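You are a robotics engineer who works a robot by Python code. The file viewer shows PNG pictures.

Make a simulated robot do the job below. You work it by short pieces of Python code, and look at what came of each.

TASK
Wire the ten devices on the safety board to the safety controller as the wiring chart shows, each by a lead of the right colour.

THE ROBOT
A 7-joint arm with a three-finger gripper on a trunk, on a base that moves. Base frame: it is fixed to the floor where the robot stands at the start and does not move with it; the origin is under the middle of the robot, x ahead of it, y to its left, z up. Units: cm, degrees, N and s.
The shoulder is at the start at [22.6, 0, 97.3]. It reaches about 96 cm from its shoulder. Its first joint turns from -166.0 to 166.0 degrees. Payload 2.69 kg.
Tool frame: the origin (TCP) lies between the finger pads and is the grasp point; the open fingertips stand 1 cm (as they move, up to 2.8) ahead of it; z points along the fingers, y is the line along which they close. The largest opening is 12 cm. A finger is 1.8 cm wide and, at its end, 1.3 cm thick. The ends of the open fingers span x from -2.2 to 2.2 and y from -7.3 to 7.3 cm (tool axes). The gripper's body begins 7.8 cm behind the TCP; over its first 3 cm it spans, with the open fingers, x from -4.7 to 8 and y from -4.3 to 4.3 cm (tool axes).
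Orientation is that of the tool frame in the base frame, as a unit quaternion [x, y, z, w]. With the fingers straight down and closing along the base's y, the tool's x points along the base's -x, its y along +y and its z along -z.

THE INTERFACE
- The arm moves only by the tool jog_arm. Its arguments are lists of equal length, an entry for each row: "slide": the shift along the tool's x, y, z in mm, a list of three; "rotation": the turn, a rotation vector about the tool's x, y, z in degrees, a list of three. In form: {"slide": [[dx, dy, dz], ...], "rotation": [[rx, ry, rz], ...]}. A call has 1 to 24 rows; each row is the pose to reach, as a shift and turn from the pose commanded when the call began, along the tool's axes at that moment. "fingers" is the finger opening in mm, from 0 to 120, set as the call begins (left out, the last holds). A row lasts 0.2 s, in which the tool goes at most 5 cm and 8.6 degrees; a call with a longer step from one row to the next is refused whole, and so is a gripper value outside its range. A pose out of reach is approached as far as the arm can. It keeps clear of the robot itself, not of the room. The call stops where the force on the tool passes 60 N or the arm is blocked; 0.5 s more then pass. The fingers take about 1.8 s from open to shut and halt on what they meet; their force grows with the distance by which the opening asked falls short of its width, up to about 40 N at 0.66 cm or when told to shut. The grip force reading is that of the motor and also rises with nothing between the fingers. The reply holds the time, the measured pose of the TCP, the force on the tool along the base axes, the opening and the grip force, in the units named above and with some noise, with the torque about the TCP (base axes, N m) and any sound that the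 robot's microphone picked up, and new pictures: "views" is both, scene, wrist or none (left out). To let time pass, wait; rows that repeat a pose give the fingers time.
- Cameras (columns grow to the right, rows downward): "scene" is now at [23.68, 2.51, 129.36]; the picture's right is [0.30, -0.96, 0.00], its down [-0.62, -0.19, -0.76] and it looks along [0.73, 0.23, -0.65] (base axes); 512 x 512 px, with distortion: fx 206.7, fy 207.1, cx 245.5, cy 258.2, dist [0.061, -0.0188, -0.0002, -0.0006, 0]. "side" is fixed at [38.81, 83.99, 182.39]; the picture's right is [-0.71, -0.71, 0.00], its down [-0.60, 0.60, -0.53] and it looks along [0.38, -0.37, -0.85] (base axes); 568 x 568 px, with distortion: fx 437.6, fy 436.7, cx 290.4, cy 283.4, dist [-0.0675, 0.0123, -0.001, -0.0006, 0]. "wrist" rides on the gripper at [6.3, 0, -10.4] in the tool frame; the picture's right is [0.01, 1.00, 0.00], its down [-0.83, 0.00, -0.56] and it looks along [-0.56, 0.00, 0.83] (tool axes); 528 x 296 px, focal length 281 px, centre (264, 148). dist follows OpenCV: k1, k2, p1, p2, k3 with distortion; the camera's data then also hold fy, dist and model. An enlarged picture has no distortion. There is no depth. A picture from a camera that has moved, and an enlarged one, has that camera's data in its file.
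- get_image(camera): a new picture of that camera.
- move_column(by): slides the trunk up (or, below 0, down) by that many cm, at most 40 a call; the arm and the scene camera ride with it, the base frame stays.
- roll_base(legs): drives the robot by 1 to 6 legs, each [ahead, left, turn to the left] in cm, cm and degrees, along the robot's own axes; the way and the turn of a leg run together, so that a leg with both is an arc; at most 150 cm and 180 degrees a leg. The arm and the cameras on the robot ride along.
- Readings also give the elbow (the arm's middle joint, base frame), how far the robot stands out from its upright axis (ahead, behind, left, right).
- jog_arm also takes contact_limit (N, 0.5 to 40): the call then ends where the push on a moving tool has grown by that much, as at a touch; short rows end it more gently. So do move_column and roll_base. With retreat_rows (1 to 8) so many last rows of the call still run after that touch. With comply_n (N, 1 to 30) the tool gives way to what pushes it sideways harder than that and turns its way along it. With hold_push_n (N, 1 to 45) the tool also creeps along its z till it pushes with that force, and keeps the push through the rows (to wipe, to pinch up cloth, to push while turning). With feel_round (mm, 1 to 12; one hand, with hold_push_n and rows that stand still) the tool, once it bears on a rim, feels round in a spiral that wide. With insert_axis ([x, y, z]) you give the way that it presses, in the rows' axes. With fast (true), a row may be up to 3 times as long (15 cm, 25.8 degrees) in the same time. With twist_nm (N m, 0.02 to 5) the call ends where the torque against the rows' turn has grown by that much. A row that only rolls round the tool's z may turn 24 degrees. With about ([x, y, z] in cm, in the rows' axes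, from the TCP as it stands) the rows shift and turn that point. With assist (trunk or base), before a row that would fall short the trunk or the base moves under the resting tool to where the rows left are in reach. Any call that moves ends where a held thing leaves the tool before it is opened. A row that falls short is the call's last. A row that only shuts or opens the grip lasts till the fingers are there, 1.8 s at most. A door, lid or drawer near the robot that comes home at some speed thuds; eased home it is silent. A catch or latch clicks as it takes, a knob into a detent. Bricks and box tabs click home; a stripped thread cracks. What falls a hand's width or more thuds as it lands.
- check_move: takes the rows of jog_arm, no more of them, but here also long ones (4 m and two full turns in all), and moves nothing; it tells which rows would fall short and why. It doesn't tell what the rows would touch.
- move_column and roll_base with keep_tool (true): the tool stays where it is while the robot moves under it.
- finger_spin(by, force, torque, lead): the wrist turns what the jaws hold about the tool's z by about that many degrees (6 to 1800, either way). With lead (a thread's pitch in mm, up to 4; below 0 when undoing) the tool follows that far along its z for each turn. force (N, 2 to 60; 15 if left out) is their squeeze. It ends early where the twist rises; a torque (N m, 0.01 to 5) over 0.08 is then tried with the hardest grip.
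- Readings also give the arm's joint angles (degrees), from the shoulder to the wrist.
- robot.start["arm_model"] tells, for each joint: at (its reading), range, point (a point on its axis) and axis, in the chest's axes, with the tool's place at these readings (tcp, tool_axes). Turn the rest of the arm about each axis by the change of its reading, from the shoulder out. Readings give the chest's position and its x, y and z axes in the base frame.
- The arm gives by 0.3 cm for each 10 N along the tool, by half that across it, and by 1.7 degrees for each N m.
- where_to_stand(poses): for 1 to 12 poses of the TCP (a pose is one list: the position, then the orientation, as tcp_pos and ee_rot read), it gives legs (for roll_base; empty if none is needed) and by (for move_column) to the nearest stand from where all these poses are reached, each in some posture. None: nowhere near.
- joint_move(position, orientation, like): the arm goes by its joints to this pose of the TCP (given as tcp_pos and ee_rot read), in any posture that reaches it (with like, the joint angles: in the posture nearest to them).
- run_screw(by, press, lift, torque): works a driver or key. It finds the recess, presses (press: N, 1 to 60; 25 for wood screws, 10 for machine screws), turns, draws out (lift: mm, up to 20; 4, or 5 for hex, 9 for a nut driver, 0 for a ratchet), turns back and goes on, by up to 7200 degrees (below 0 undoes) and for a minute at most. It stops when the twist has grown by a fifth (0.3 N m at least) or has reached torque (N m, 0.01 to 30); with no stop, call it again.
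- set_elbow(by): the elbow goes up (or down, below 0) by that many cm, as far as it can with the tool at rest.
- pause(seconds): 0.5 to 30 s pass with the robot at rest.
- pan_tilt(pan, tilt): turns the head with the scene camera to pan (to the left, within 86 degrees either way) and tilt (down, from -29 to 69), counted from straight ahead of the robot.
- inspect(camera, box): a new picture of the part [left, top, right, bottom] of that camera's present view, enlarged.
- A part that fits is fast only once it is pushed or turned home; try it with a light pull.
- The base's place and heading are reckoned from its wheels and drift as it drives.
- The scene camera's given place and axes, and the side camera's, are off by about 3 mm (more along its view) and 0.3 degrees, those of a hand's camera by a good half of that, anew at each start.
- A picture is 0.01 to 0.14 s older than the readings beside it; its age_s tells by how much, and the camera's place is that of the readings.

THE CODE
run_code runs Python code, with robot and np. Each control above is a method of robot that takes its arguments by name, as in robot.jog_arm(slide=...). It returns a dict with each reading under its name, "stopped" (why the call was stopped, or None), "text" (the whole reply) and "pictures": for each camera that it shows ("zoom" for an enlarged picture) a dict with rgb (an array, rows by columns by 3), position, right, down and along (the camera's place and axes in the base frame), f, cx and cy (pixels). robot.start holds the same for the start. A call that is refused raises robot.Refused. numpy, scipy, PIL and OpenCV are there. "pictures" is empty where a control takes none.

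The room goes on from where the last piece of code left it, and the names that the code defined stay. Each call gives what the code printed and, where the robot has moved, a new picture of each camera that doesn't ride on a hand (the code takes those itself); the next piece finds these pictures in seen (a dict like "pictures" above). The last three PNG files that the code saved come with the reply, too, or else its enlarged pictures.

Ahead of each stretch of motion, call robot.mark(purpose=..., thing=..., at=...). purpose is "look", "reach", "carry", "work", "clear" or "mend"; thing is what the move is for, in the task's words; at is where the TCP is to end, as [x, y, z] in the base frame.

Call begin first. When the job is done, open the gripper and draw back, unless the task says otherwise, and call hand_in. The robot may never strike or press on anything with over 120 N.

Request:
begin()

```text
The code runs in /workdir/runs/start0.
time: 0.0
tcp_pos: [55.57, 14.62, 107.67]
ee_rot: [0.002, 1.0, 0.001, 0.001]
wrist_force: [0.8, 0.5, 0.5]
ft_torque: [0.01, 0.03, 0.03]
grip_width: 12.03
finger_force: 0.0
joint angles: [36.3, 114.1, -52.9, 105.0, -53.7, 115.2, -94.7]
elbow: [49.93, -16.72, 113.82]
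trunk travel left (down, up): [-55.0, 6.3]
robot x, y, heading: [-0.01, -0.54, -0.0]
stands out: [60.2, 30.6, 30.6, 30.6]
chest position: [12.71, -0.01, 97.33]
chest axes: [[1.0, 0.0, 0.0], [0.0, 1.0, 0.0], [0.0, 0.0, 1.0]]
head pan, tilt: [17.2, 40.5]
at 0 s; pictures: scene, side
```

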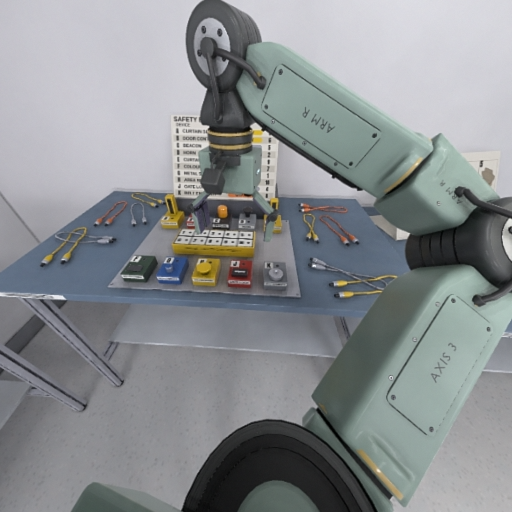

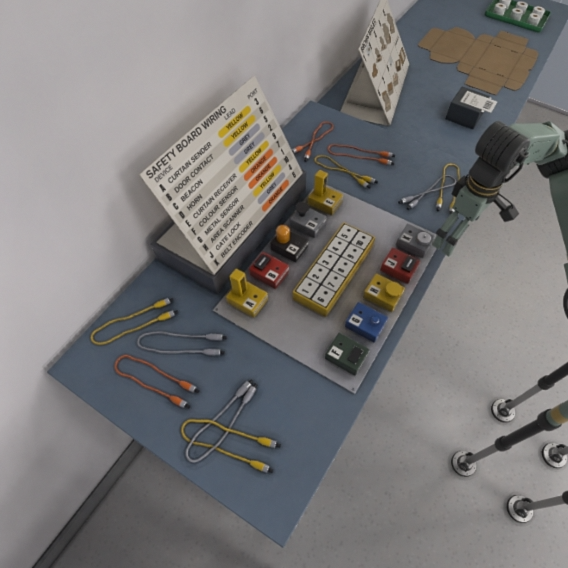

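```python
from PIL import Image
import json
print(robot.start.keys())
print(robot.start['arm_model'])
r=robot.inspect(camera="side", box=[130,65,320,285])
print(r['text'])
print({k:(v if k!='rgb' else v.shape) for k,v in r['pictures']['zoom'].items()})
r=robot.inspect(camera="side", box=[205,160,445,400])
r=robot.get_image(camera="wrist")
print(r['text'])
print({k:(v if k!='rgb' else v.shape) for k,v in r['pictures']['wrist'].items()})
```

```text
dict_keys(['stopped', 'text', 'time', 'tcp_pos', 'ee_rot', 'wrist_force', 'ft_torque', 'grip_width', 'finger_force', 'joint angles', 'elbow', 'trunk travel left (down, up)', 'robot x, y, heading', 'stands out', 'chest position', 'chest axes', 'head pan, tilt', 'pictures', 'arm_model'])
{'at': [36.31, 114.09, -52.9, 105.01, -53.74, 115.16, -94.69], 'range': [[-164.0, 164.0], [-66.0, 124.0], [-147.0, 147.0], [2.0, 147.0], [-164.0, 164.0], [-115.0, 115.0], [-172.0, 172.0]], 'point': [[10.0, 0.0, 10.0], [10.0, 0.0, 0.0], [17.95, -5.84, 4.41], [37.45, -16.68, 16.63], [41.06, -7.41, 23.44], [42.87, 14.66, 33.87], [42.89, 14.66, 26.87]], 'axis': [[0.0, 0.0, -1.0], [-0.5921, -0.8058, 0.0], [0.7357, -0.5406, 0.4081], [-0.6195, -0.2933, 0.7281], [0.074, 0.9016, 0.4262], [-0.9966, 0.0828, -0.0022], [0.0023, 0.0009, -1.0]], 'slides': [False, False, False, False, False, False, False], 'tcp': [42.93, 14.68, 10.33], 'tool_axes': [[-1.0, 0.001, -0.0023], [0.001, 1.0, 0.0009], [0.0023, 0.0009, -1.0]]}
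2.52 times; it has an f, cx and cy of its own
{'position': array([ 38.81,  83.99, 182.39]), 'right': array([-0.7063, -0.7079,  0.    ]), 'down': array([-0.6001,  0.5988, -0.5304]), 'along': array([ 0.3755, -0.3746, -0.8477]), 'f': 1101.6, 'cx': 452.7, 'cy': 563.8, 'age_s': 0.061, 'rgb': (568, 568, 3)}
taken
{'position': array([ 49.18,  14.68, 118.09]), 'right': array([-0.0026,  1.    ,  0.0031]), 'down': array([8.300e-01, 4.000e-04, 5.577e-01]), 'along': array([ 0.5577,  0.0039, -0.83  ]), 'f': 281.1, 'cx': 264.0, 'cy': 148.0, 'age_s': 0.047, 'rgb': (296, 528, 3)}
at 0 s; pictures: 002_zoom.png, 003_zoom.png
```

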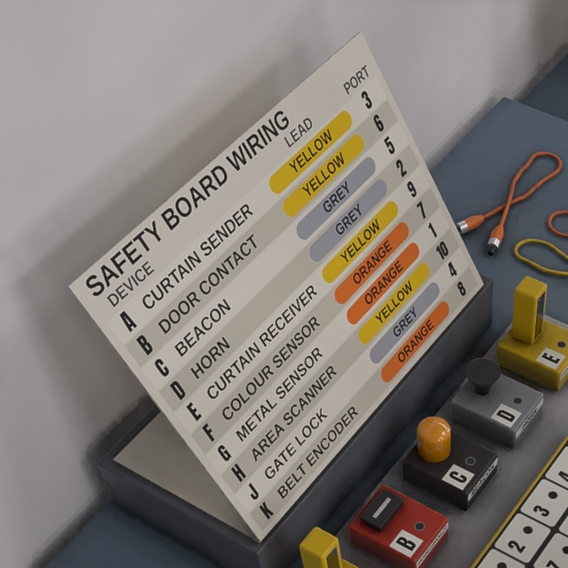

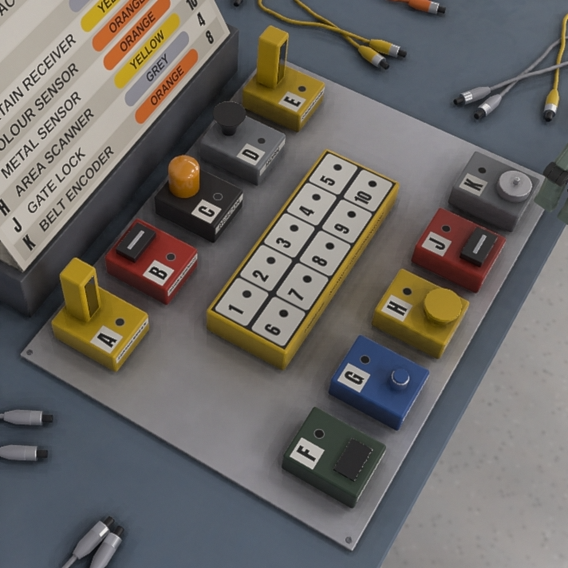

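```python
def save(p,name,scale=1):
    im=Image.fromarray(p['rgb'].astype(np.uint8))
    if scale!=1: im=im.resize((int(im.width*scale),int(im.height*scale)),Image.LANCZOS)
    im.save(name)
def zoom(cam,box,name,scale=1):
    r=robot.inspect(camera=cam, box=box); p=r['pictures']['zoom']; save(p,name,scale); return p
zL=zoom("side",[80,280,290,490],'zL.png',2)
zR=zoom("side",[280,80,480,280],'zR.png',2)
zc=zoom("side",[200,75,320,215],'zc.png',1.5)
print({k:(v if k!='rgb' else v.shape) for k,v in robot.start['pictures']['side'].items()})
print({k:(v if k!='rgb' else v.shape) for k,v in robot.start['pictures']['scene'].items()})
```

```text
{'position': array([ 38.81,  83.99, 182.39]), 'right': array([-0.7063, -0.7079,  0.    ]), 'down': array([-0.6001,  0.5988, -0.5304]), 'along': array([ 0.3755, -0.3746, -0.8477]), 'f': 437.6, 'cx': 290.4, 'cy': 283.4, 'fy': 436.7, 'dist': array([-0.0675,  0.0123, -0.001 , -0.0006,  0.    ]), 'model': 'radial', 'age_s': 0.061, 'rgb': (568, 568, 3)}
{'position': array([ 23.68,   2.51, 129.36]), 'right': array([ 0.2961, -0.9552,  0.    ]), 'down': array([-0.6203, -0.1923, -0.7604]), 'along': array([ 0.7263,  0.2251, -0.6494]), 'f': 206.7, 'cx': 245.5, 'cy': 258.2, 'fy': 207.1, 'dist': array([ 0.061 , -0.0188, -0.0002, -0.0006,  0.    ]), 'model': 'radial', 'age_s': 0.03, 'rgb': (512, 512, 3)}
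at 0 s; pictures: zL.png, zR.png, zc.png
```

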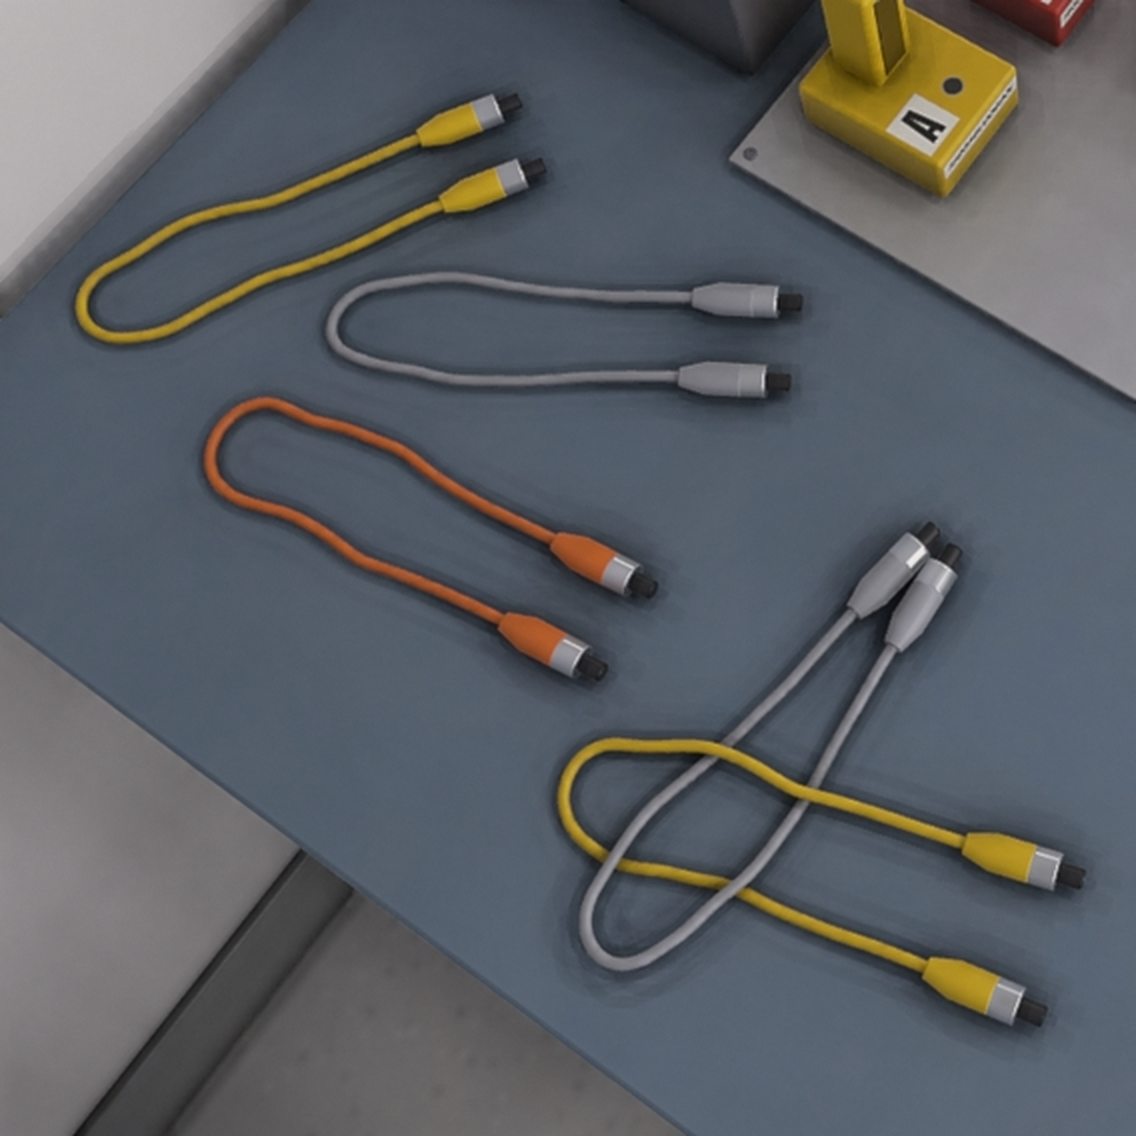

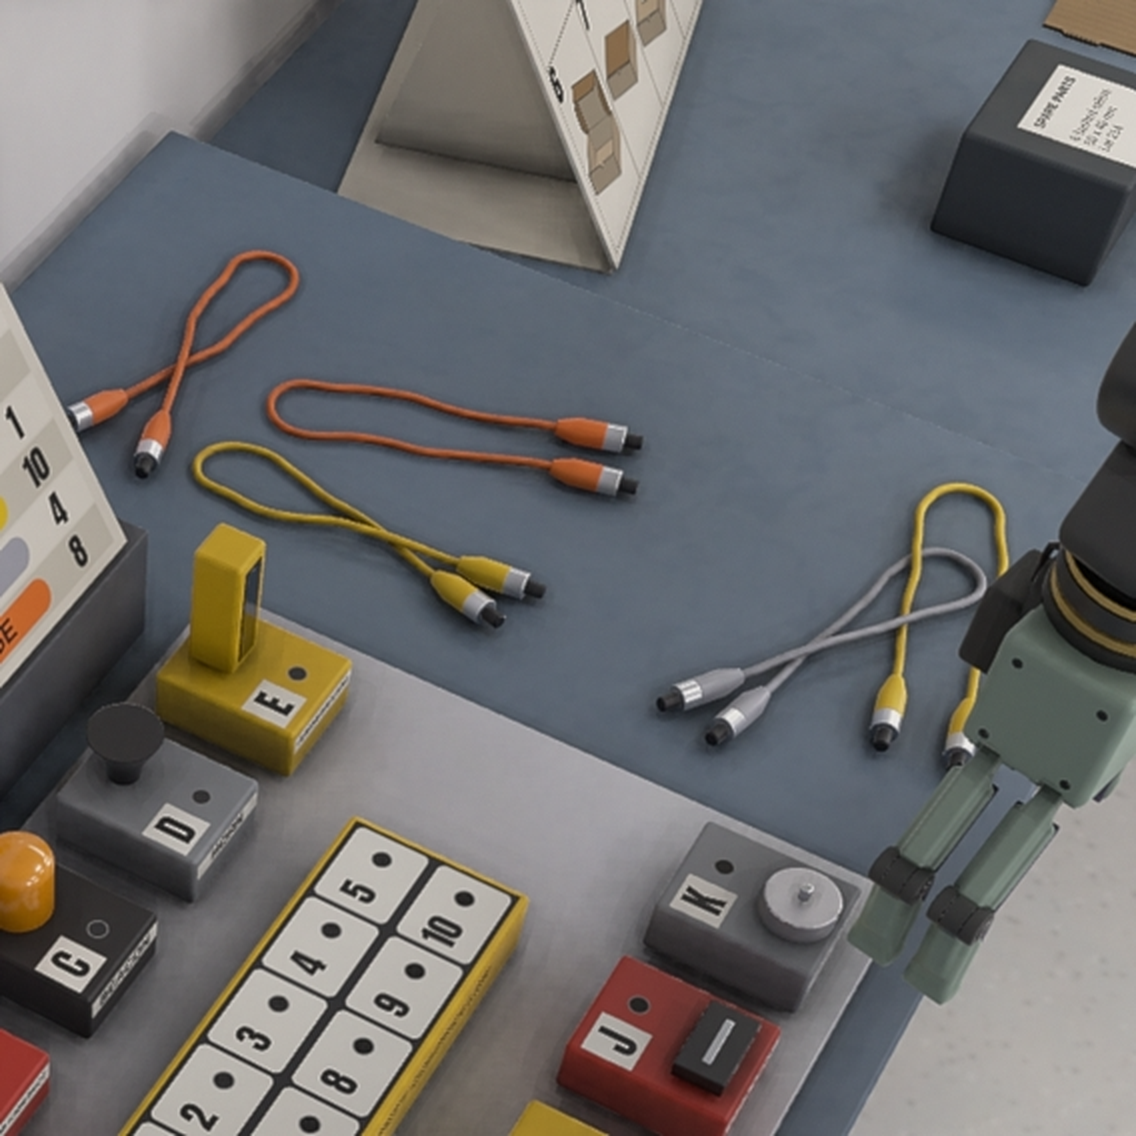

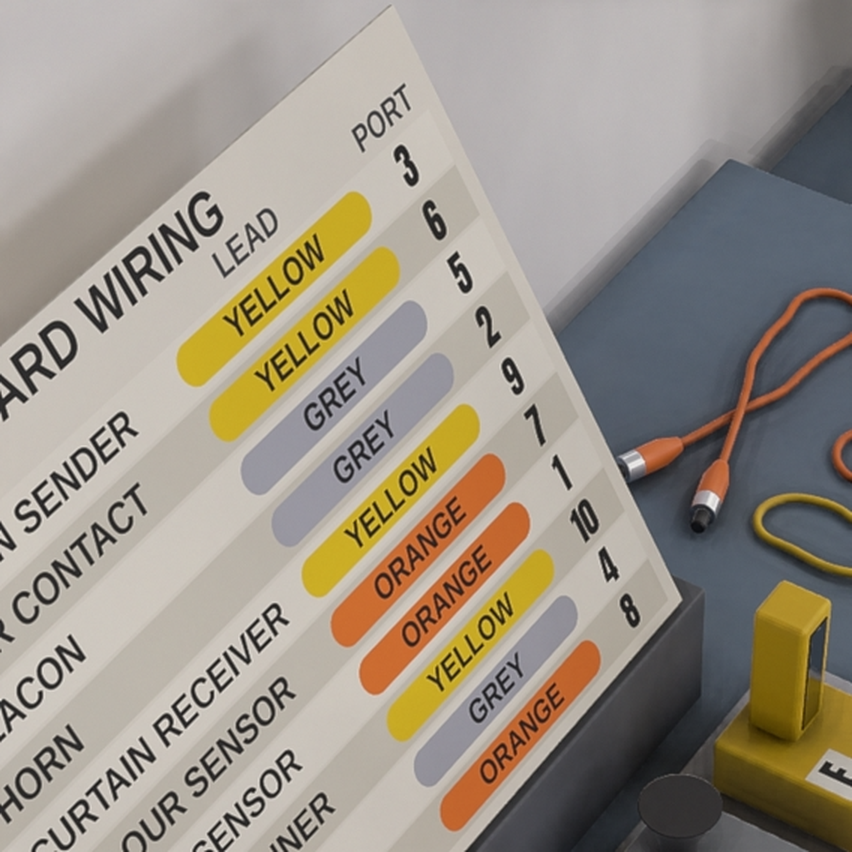

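```python
zs=zoom("scene",[110,170,310,310],'zs.png',2)
w=robot.get_image(camera="wrist")['pictures']['wrist']; save(w,'w.png',2)
zg=zoom("side",[420,130,540,270],'zg.png',1.5)
print({k:(v if k!='rgb' else v.shape) for k,v in zs.items()})
```

```text
{'position': array([ 23.68,   2.51, 129.36]), 'right': array([ 0.2961, -0.9552,  0.    ]), 'down': array([-0.6203, -0.1923, -0.7604]), 'along': array([ 0.7263,  0.2251, -0.6494]), 'f': 538.2, 'cx': 344.8, 'cy': 302.1, 'age_s': 0.03, 'rgb': (512, 512, 3)}
at 0 s; pictures: zs.png, w.png, zg.png
```

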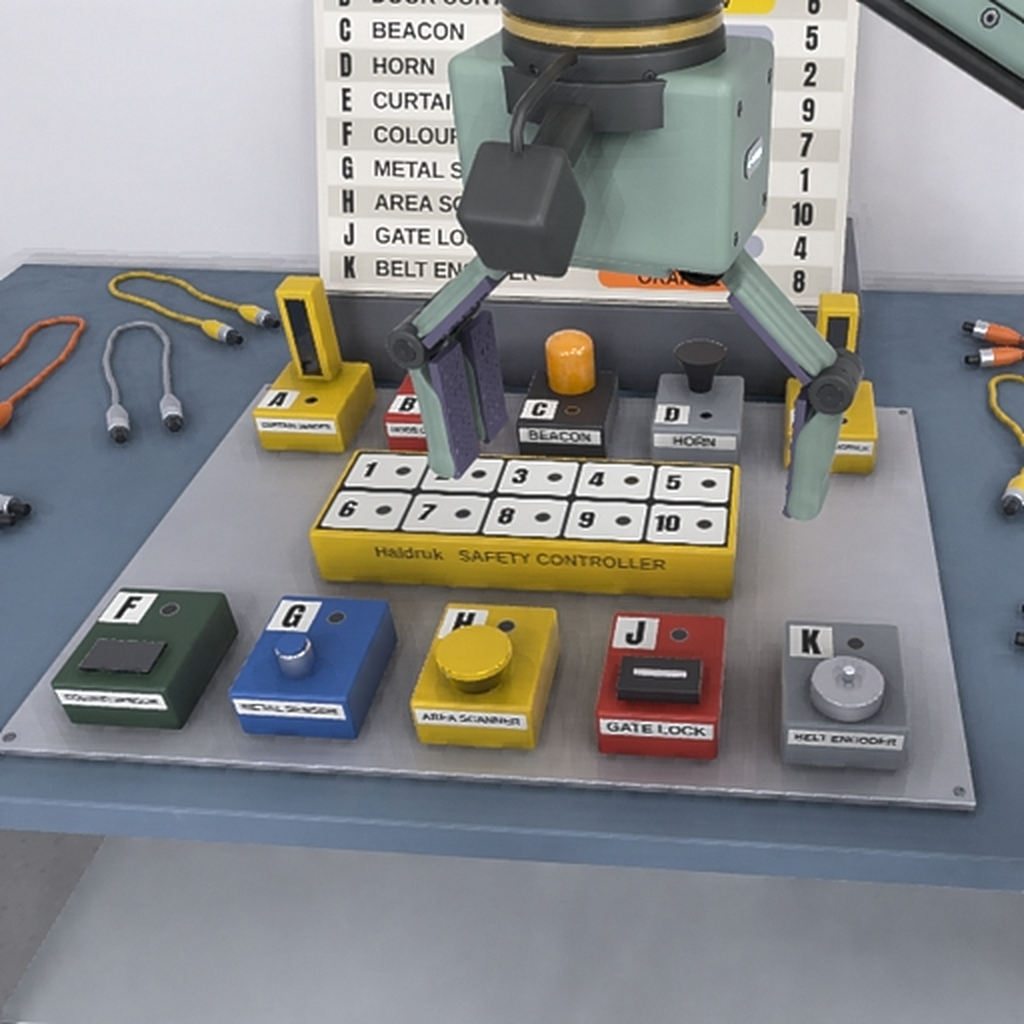

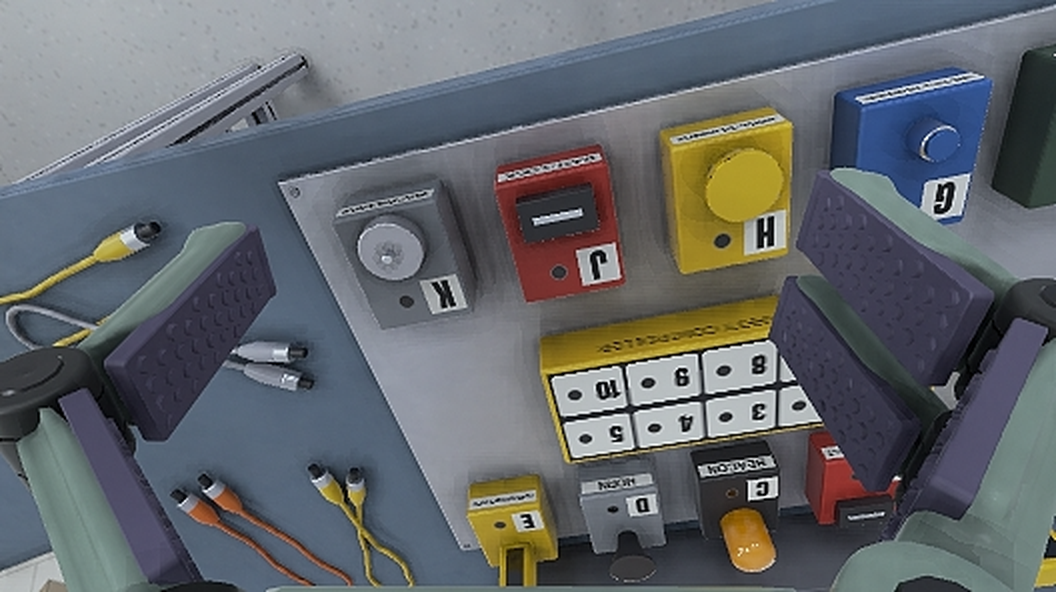

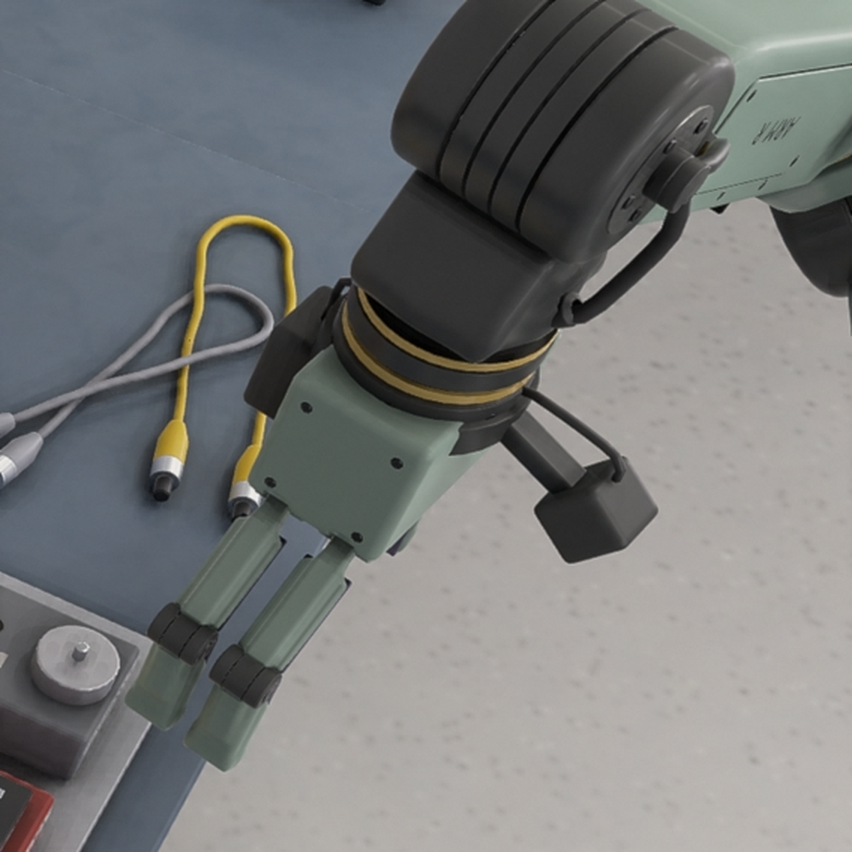

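```python
import cv2, time
from scipy.spatial.transform import Rotation as Rot
from scipy.optimize import least_squares
from PIL import ImageDraw
np.set_printoptions(precision=2,suppress=True,linewidth=160)
def unit(v): v=np.array(v,float); return v/np.linalg.norm(v)
def ray(p,u,v):
    if 'dist' in p and p['dist'] is not None:
        K=np.array([[p['f'],0,p['cx']],[0,p.get('fy',p['f']),p['cy']],[0,0,1]])
        x,y=cv2.undistortPoints(np.array([[[u,v]]],float),K,np.array(p['dist'],float))[0,0]
    else:
        x,y=(u-p['cx'])/p['f'],(v-p['cy'])/p['f']
    return np.array(p['position'],float),unit(p['right']*x+p['down']*y+p['along'])
def proj(p,X):
    d=np.array(X,float)-p['position']; z=d@p['along']; x=d@p['right']/z; y=d@p['down']/z
    if 'dist' in p and p['dist'] is not None:
        k1,k2,p1,p2,k3=p['dist']; r2=x*x+y*y; s=1+k1*r2+k2*r2*r2+k3*r2**3
        x,y=x*s+2*p1*x*y+p2*(r2+2*x*x), y*s+p1*(r2+2*y*y)+2*p2*x*y
    return np.array([p['cx']+p['f']*x,p['cy']+p.get('fy',p['f'])*y]).T
def onz(p,u,v,z):
    o,d=ray(p,u,v); return o+d*(z-o[2])/d[2]
def tri(*obs):
    A=np.zeros((3,3));b=np.zeros(3);R=[]
    for p,u,v in obs:
        o,d=ray(p,u,v);M=np.eye(3)-np.outer(d,d);A+=M;b+=M@o;R.append((o,M))
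    X=np.linalg.solve(A,b)
    return X,[round(float(np.linalg.norm(M@(X-o))),2) for o,M in R]
zb=zoom("side",[205,160,445,400],'zb.png',2)
# rough triangulation
pts={'A':((119,322),(311,400)),'1':((246,293),(403,471)),'10':((372,184),(704,524)),'5':((337,167),(709,483)),'6':((286,315),(382,510)),'F':((319,434),(170,609)),'K':((482,170),(856,643)),'D':((261,141),(706,415))}
for k,(a,b) in pts.items():
    print(k,tri((zb,*a),(zs,b[0]/2,b[1]/2)))
print('board corners',tri((zb,348,540),(zs,9/2,737/2)),tri((zb,29,352),(zs,281/2,388/2)))
```

```text
A (array([84.08, 51.29, 88.12]), [0.0, 0.0])
1 (array([76.73, 39.33, 88.73]), [0.04, 0.04])
10 (array([76.82, 18.08, 88.7 ]), [0.08, 0.08])
5 (array([81.34, 19.07, 88.73]), [0.07, 0.07])
6 (array([71.87, 38.28, 88.87]), [0.11, 0.11])
F (array([60.35, 45.85, 88.08]), [0.04, 0.04])
K (array([69.26,  6.85, 88.1 ]), [0.1, 0.1])
D (array([90.72, 22.08, 88.1 ]), [0.09, 0.09])
board corners (array([51.54, 50.95, 84.66]), [0.04, 0.04]) (array([90.36, 59.35, 84.26]), [0.27, 0.27])
at 0 s; pictures: zb.png
```

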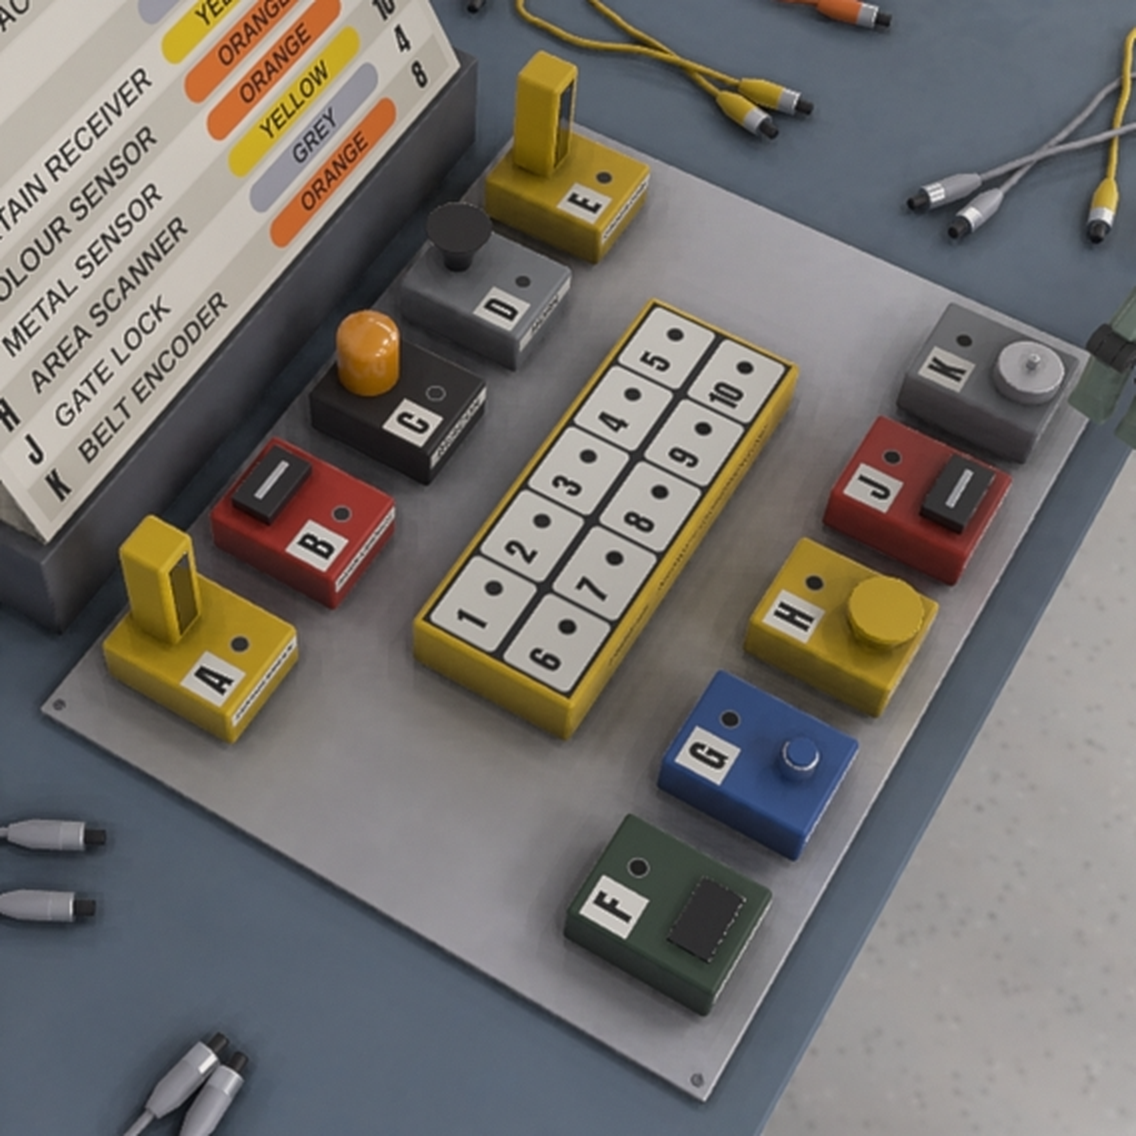

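```python
z1=zoom("side",[195,322,235,362],'z1.png',1.5)
z2=zoom("side",[300,260,350,310],'z2.png',1.5)
z3=zoom("wrist",[180,90,300,170],'z3.png',2)
print(z1['f'],z2['f'],z3['f'],z3['rgb'].shape)
```

```text
6139.0 4953.6 1039.9 (296, 528, 3)
at 0 s; pictures: z1.png, z2.png, z3.png
```

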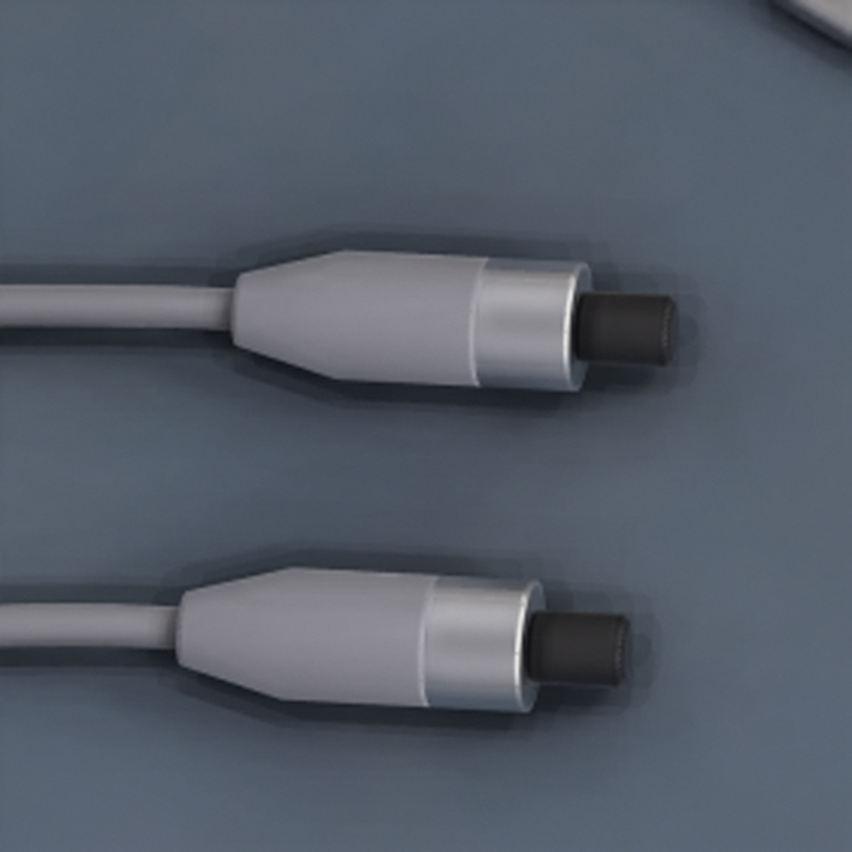

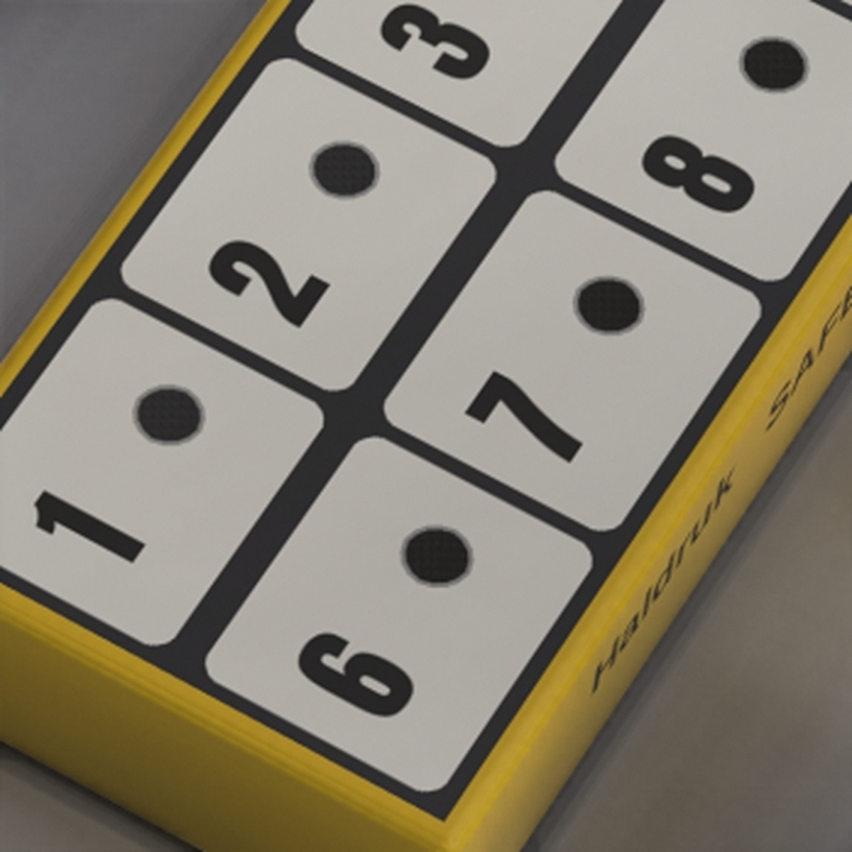

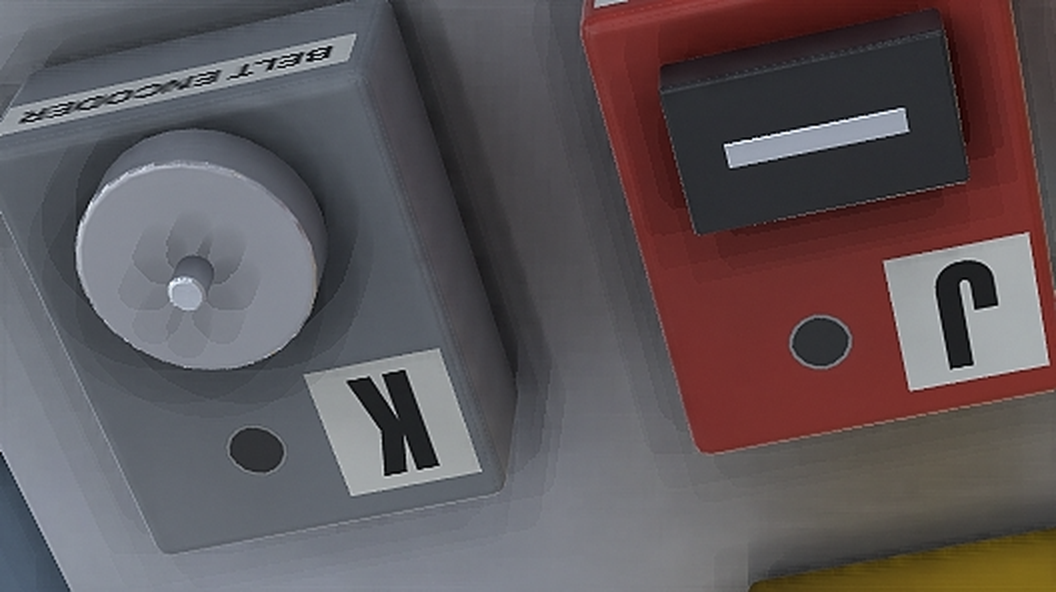

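```python
from scipy import ndimage as ndi
P0={c:robot.get_image(camera=c)['pictures'][c] for c in ['side','scene','wrist']}
rough={'A':(240,644),'B':(342,514),'C':(436,393),'D':(523,282),'E':(604,178),'1':(494,588),'2':(542,521),'3':(588,457),'4':(633,395),'5':(675,335),'6':(567,627),'7':(614,558),'8':(659,492),'9':(703,429),'10':(745,368),'F':(638,867),'G':(730,718),'H':(814,583),'J':(892,457),'K':(964,340)}
S0={k:onz(zb,v[0]/2-.25,v[1]/2-.25,88.72 if k.isdigit() else 88.1) for k,v in rough.items()}
def zoom_at(cam,X,half,base=None):
    p=base if base is not None else robot.get_image(camera=cam)['pictures'][cam]
    u,v=proj(p,X); H,W=p['rgb'].shape[:2]
    hw=half*W/H
    u=min(max(u,hw),W-hw); v=min(max(v,half),H-half)
    return robot.inspect(camera=cam,box=[int(u-hw),int(v-half),int(u+hw),int(v+half)])['pictures']['zoom']
def rect(p,C,half=1.5,res=0.02,e1=(1,0,0),e2=(0,1,0)):
    n=int(half/res); g=np.arange(-n,n+1)*res
    a,b=np.meshgrid(g,g); X=np.array(C)+a[...,None]*np.array(e1)+b[...,None]*np.array(e2)
    uv=proj(p,X.reshape(-1,3)).reshape(*a.shape,2).astype(np.float32)
    return cv2.remap(p['rgb'].astype(np.uint8),uv[...,0],uv[...,1],cv2.INTER_LINEAR),g
def find_socket(p,C,search=0.7):
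    im,g=rect(p,C,half=search+0.8); G=im.astype(float).mean(2); G=np.log(G+15)
    res=g[1]-g[0]; n=int(0.7/res); k=np.arange(-n,n+1)*res; R=np.hypot(*np.meshgrid(k,k))
    kin=np.exp(-((R-0.37)/0.05)**2); kout=np.exp(-((R-0.50)/0.04)**2); K=kout/kout.sum()-kin/kin.sum()
    sc=cv2.filter2D(G,-1,K); m=len(g)//2; ns=int(search/res)
    sub=sc[m-ns:m+ns+1,m-ns:m+ns+1]; i,j=np.unravel_index(sub.argmax(),sub.shape); i+=m-ns; j+=m-ns
    di=(sc[i-1,j]-sc[i+1,j])/(2*(sc[i-1,j]-2*sc[i,j]+sc[i+1,j])); dj=(sc[i,j-1]-sc[i,j+1])/(2*(sc[i,j-1]-2*sc[i,j]+sc[i,j+1]))
    X=np.array(C)+[g[j]+dj*res,g[i]+di*res,0]
    im=im.copy(); cv2.circle(im,(int(j),int(i)),int(0.45/res),(0,255,0),1)
    return X,sc[i,j],im
OBS=[];tiles={}
for cam,half in [('side',35),('scene',30),('wrist',25)]:
    tiles[cam]=[]
    for k,C in S0.items():
        u,v=proj(P0[cam],C); H,W=P0[cam]['rgb'].shape[:2]
        if not(5<u<W-5 and 5<v<H-5): tiles[cam].append(np.zeros((151,151,3),np.uint8)); continue
        z=zoom_at(cam,C,half,P0[cam]); X,s,im=find_socket(z,C)
        tiles[cam].append(cv2.resize(im,(151,151)))
        OBS.append((cam,k,{a:b for a,b in z.items() if a!='rgb'},proj(z,X),s))
        print(cam,k,X-C,round(s,2))
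M=np.vstack([np.hstack(tiles[c][i:i+10]) for c in tiles for i in (0,10)])
Image.fromarray(M).save('tiles.png')
```

```text
side A [-0.01  0.02  0.  ] 0.63
side B [0.02 0.   0.  ] 0.64
side C [-0.01  0.02  0.  ] 0.54
side D [ 0.02 -0.02  0.  ] 0.6
side E [-0.   -0.02  0.  ] 0.57
side 1 [-0.02  0.01  0.  ] 0.81
side 2 [-0.02 -0.01  0.  ] 0.83
side 3 [ 0.02 -0.05  0.  ] 0.85
side 4 [ 0.02 -0.02  0.  ] 0.86
side 5 [ 0.   -0.03  0.  ] 0.85
side 6 [-0.01 -0.03  0.  ] 0.93
side 7 [-0.03 -0.02  0.  ] 0.95
side 8 [-0.06 -0.03  0.  ] 0.96
side 9 [-0.01 -0.03  0.  ] 0.96
side 10 [-0.01 -0.01  0.  ] 0.94
side F [-0.04  0.    0.  ] 0.85
side G [-0.05  0.05  0.  ] 0.8
side H [-0.03 -0.02  0.  ] 0.76
side J [-0.04  0.01  0.  ] 0.7
side K [-0.05  0.04  0.  ] 0.7
scene A [0.06 0.13 0.  ] 1.04
scene B [ 0.12 -0.4   0.  ] 0.06
scene C [0.15 0.07 0.  ] 0.64
scene D [ 0.21 -0.03  0.  ] 1.31
scene E [ 0.25 -0.07  0.  ] 0.26
scene 1 [0.1  0.06 0.  ] 0.65
scene 2 [0.12 0.02 0.  ] 0.81
scene 3 [ 0.17 -0.03  0.  ] 0.75
scene 4 [ 0.22 -0.02  0.  ] 0.79
scene 5 [ 0.18 -0.06  0.  ] 0.84
scene 6 [ 0.07 -0.    0.  ] 0.64
scene 7 [ 0.07 -0.03  0.  ] 0.72
scene 8 [ 0.1  -0.04  0.  ] 0.73
scene 9 [ 0.16 -0.05  0.  ] 0.74
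scene 10 [ 0.18 -0.07  0.  ] 0.72
scene F [-0.02  0.04  0.  ] 0.56
scene G [-0.    0.04  0.  ] 0.56
scene H [ 0.08 -0.06  0.  ] 0.57
scene J [ 0.14 -0.06  0.  ] 0.48
scene K [ 0.14 -0.08  0.  ] 0.51
wrist A [-0.34  0.17  0.  ] 0.05
wrist B [0.94 0.38 0.  ] 0.06
wrist C [ 0.27 -0.5   0.  ] 0.08
wrist D [0.51 0.18 0.  ] 0.34
wrist E [0.51 0.1  0.  ] 0.12
wrist 1 [-0.3   0.44  0.  ] 0.09
wrist 2 [0.75 0.24 0.  ] 0.66
wrist 3 [0.81 0.15 0.  ] 0.6
wrist 4 [0.87 0.12 0.  ] 0.54
wrist 5 [0.8  0.06 0.  ] 0.59
wrist 6 [0.26 0.7  0.  ] 0.05
wrist 7 [ 0.65 -0.63  0.  ] 0.16
wrist 8 [0.64 0.14 0.  ] 0.71
wrist 9 [0.68 0.09 0.  ] 0.72
wrist 10 [0.7  0.06 0.  ] 0.69
wrist G [-0.68  0.26  0.  ] 0.1
wrist H [0.55 0.12 0.  ] 0.59
wrist J [0.56 0.06 0.  ] 0.54
wrist K [0.55 0.04 0.  ] 0.53
at 0 s; pictures: tiles.png
```

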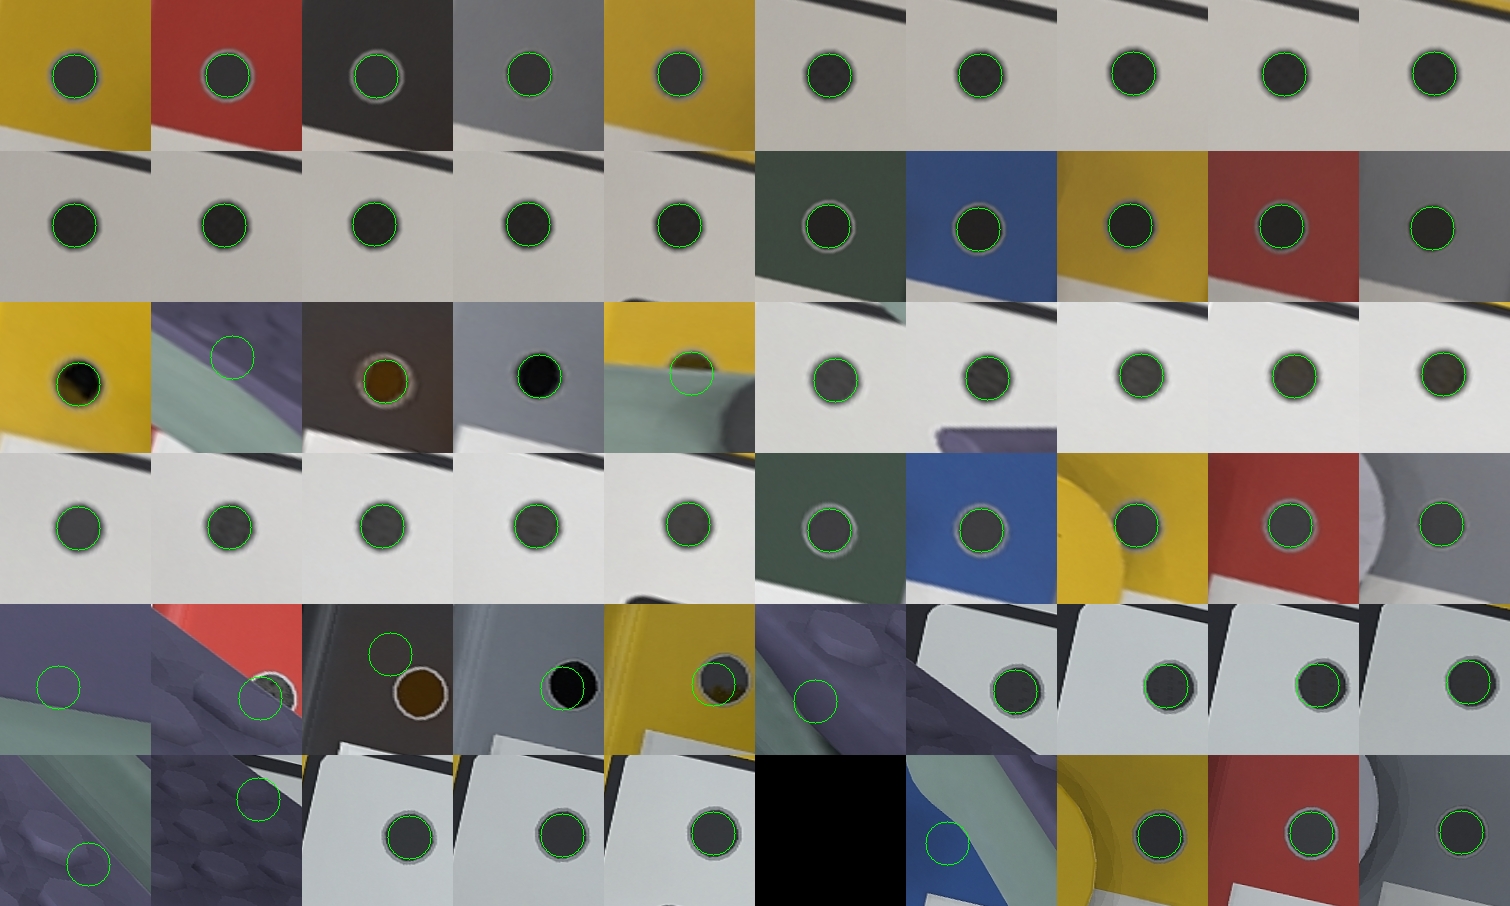

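```python
OBS=[o for o in OBS if o[0]!='wrist' and not(o[0]=='scene' and o[1] in 'BE')]
for k in ['C','D','E','2','3','4','5','8','9','10','H','J','K']:
    C=S0[k]+[0.7,0.1,0]
    z=zoom_at('wrist',C,25,P0['wrist']); X,s,im=find_socket(z,C,0.5)
    OBS.append(('wrist',k,{a:b for a,b in z.items() if a!='rgb'},proj(z,X),s)); print(k,X-S0[k],round(s,2),z['position'],z['along']*100)
def adj(p,d):
    R=Rot.from_rotvec(np.radians(d[3:6])).as_matrix(); q=dict(p)
    q['position']=np.array(p['position'])+d[:3]
    for a in('right','down','along'): q[a]=R@np.array(p[a])
    return q
names=list(S0)
def unpack(x):
    cams={'side':x[0:6],'scene':x[6:12],'wrist':x[12:18]}
    pts={k:np.array([x[20+2*i],x[21+2*i],x[18] if k.isdigit() else x[19]]) for i,k in enumerate(names)}
    return cams,pts
def res(x):
    cams,pts=unpack(x); r=[]
    for cam,k,p,uv,s in OBS:
        q=adj(p,cams[cam]); d=np.linalg.norm(pts[k]-q['position'])
        r+=list((proj(q,pts[k])-uv)/p['f']*d/0.02)
    for c,s in(('side',1),('scene',1),('wrist',0.6)): r+=list(cams[c]/(0.3*s))
    return np.array(r)
x0=np.r_[np.zeros(18),88.72,88.1,np.array([S0[k][:2] for k in names]).ravel()]
sol=least_squares(res,x0,loss='soft_l1'); CAM,SOCK=unpack(sol.x)
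print(CAM, np.sqrt((res(sol.x)**2).mean()))
U=unit(SOCK['5']+SOCK['10']+SOCK['E']+SOCK['K']-SOCK['1']-SOCK['6']-SOCK['A']-SOCK['F']); V=np.cross([0,0,1],U); O=(SOCK['3']+SOCK['8'])/2
print(U,V,np.degrees(np.arctan2(V[1],V[0])),O)
for k in names: print(k,SOCK[k],round((SOCK[k]-O)@U,2),round((SOCK[k]-O)@V,2))
```

```text
C [0.86 0.28 0.  ] 0.98 [ 49.18  14.68 118.09] [ 55.77   0.39 -83.  ]
D [0.9  0.11 0.  ] 1.68 [ 49.18  14.68 118.09] [ 55.77   0.39 -83.  ]
E [0.9  0.02 0.  ] 0.68 [ 49.18  14.68 118.09] [ 55.77   0.39 -83.  ]
2 [0.72 0.24 0.  ] 0.7 [ 49.18  14.68 118.09] [ 55.77   0.39 -83.  ]
3 [0.75 0.15 0.  ] 0.72 [ 49.18  14.68 118.09] [ 55.77   0.39 -83.  ]
4 [0.78 0.12 0.  ] 0.73 [ 49.18  14.68 118.09] [ 55.77   0.39 -83.  ]
5 [0.75 0.07 0.  ] 0.7 [ 49.18  14.68 118.09] [ 55.77   0.39 -83.  ]
8 [0.63 0.14 0.  ] 0.71 [ 49.18  14.68 118.09] [ 55.77   0.39 -83.  ]
9 [0.68 0.09 0.  ] 0.72 [ 49.18  14.68 118.09] [ 55.77   0.39 -83.  ]
10 [0.7  0.06 0.  ] 0.7 [ 49.18  14.68 118.09] [ 55.77   0.39 -83.  ]
H [0.55 0.12 0.  ] 0.59 [ 49.18  14.68 118.09] [ 55.77   0.39 -83.  ]
J [0.56 0.07 0.  ] 0.53 [ 49.18  14.68 118.09] [ 55.77   0.39 -83.  ]
K [0.55 0.03 0.  ] 0.52 [ 49.18  14.68 118.09] [ 55.77   0.39 -83.  ]
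{'side': array([ 0.06, -0.03,  0.16, -0.01, -0.05,  0.11]), 'scene': array([ 0.22,  0.15, -0.08,  0.01, -0.06, -0.1 ]), 'wrist': array([-0.1 , -0.04, -0.02, -0.14,  0.16,  0.03])} 0.24374185656743805
[ 0.22 -0.97  0.  ] [ 0.97  0.22 -0.  ] 12.903588759457543 [76.97 28.68 88.83]
A [84.29 51.23 88.21] -20.34 12.17
B [86.53 41.51 88.21] -10.36 12.18
C [88.75 31.79 88.21] -0.4 12.17
D [90.98 22.06 88.21] 9.58 12.17
E [93.2  12.35 88.21] 19.54 12.16
1 [76.89 39.3  88.83] -10.37 2.29
2 [78.05 34.25 88.83] -5.19 2.29
3 [79.22 29.2  88.83] 0.0 2.3
4 [80.36 24.14 88.83] 5.18 2.29
5 [81.53 19.08 88.83] 10.38 2.3
6 [72.43 38.27 88.83] -10.36 -2.29
7 [73.58 33.22 88.83] -5.18 -2.3
8 [74.73 28.17 88.83] -0.0 -2.3
9 [75.89 23.12 88.83] 5.18 -2.3
10 [77.05 18.06 88.83] 10.37 -2.3
F [60.58 45.8  88.21] -20.34 -12.16
G [62.8  36.08 88.21] -10.37 -12.16
H [65.02 26.36 88.21] -0.4 -12.17
J [67.25 16.64 88.21] 9.57 -12.17
K [69.48  6.91 88.21] 19.55 -12.16
at 0 s; pictures: 087_zoom.png, 088_zoom.png, 089_zoom.png
```

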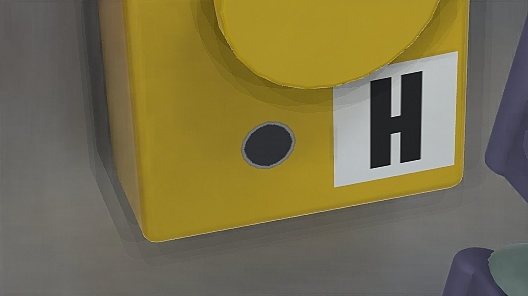

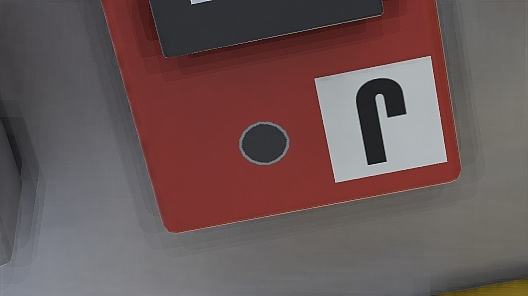

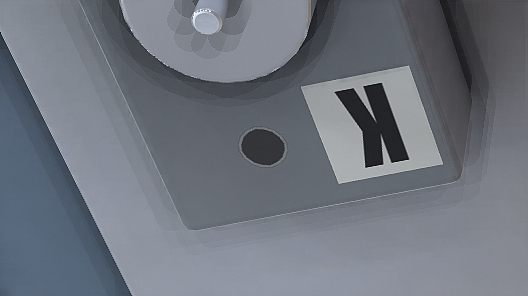

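```python
def Z(cam,box):
    return adj(robot.inspect(camera=cam,box=[int(b) for b in box])['pictures']['zoom'],CAM[cam])
def G(cam):
    return adj(robot.get_image(camera=cam)['pictures'][cam],CAM[cam])
def B(u,v,z): return np.array([*(O+U*u+V*v)[:2],z])
def uvz(X): X=np.array(X); return np.array([(X-O)@U,(X-O)@V,X[2]])
def topview(u0,u1,v0,v1,z,res=0.08,cam='side',tile=30,name=None,grid=5):
    base=G(cam); us=np.arange(u0,u1,res); vs=np.arange(v1,v0,-res); out=np.zeros((len(vs),len(us),3),np.uint8)
    n=int(tile/res)
    for i in range(0,len(vs),n):
        for j in range(0,len(us),n):
            a,b=np.meshgrid(us[j:j+n],vs[i:i+n]); X=O+a[...,None]*U+b[...,None]*V; X[...,2]=z
            uv=proj(base,X.reshape(-1,3)); H,W=base['rgb'].shape[:2]
            lo=np.clip(uv.min(0)-4,0,[W-20,H-20]); hi=np.clip(uv.max(0)+4,lo+19,[W,H])
            p=Z(cam,[*lo,*hi]); uv=proj(p,X.reshape(-1,3)).reshape(*a.shape,2).astype(np.float32)
            out[i:i+n,j:j+n]=cv2.remap(p['rgb'].astype(np.uint8),uv[...,0],uv[...,1],cv2.INTER_LINEAR)
    im=Image.fromarray(out); d=ImageDraw.Draw(im)
    for u in np.arange(np.ceil(u0/grid)*grid,u1,grid):
        d.text(((u-u0)/res-6,2),'%d'%u,fill=(255,255,0))
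        for v in np.arange(np.ceil(v0/grid)*grid,v1,grid):
            x,y=(u-u0)/res,(v1-v)/res; d.line([x-2,y,x+2,y],fill=(0,255,255)); d.line([x,y-2,x,y+2],fill=(0,255,255))
    for v in np.arange(np.ceil(v0/grid)*grid,v1,grid): d.text((2,(v1-v)/res-5),'%d'%v,fill=(255,255,0))
    if name: im.save(name)
    return out
sL=Z('scene',[30,180,170,280]); save(sL,'sL.png',2)
sR=Z('scene',[290,190,410,310]); save(sR,'sR.png',2)
_=topview(-68,68,-30,42,85.1,res=0.09,name='top.png')
```

```text
at 0 s; pictures: sL.png, sR.png, top.png
```

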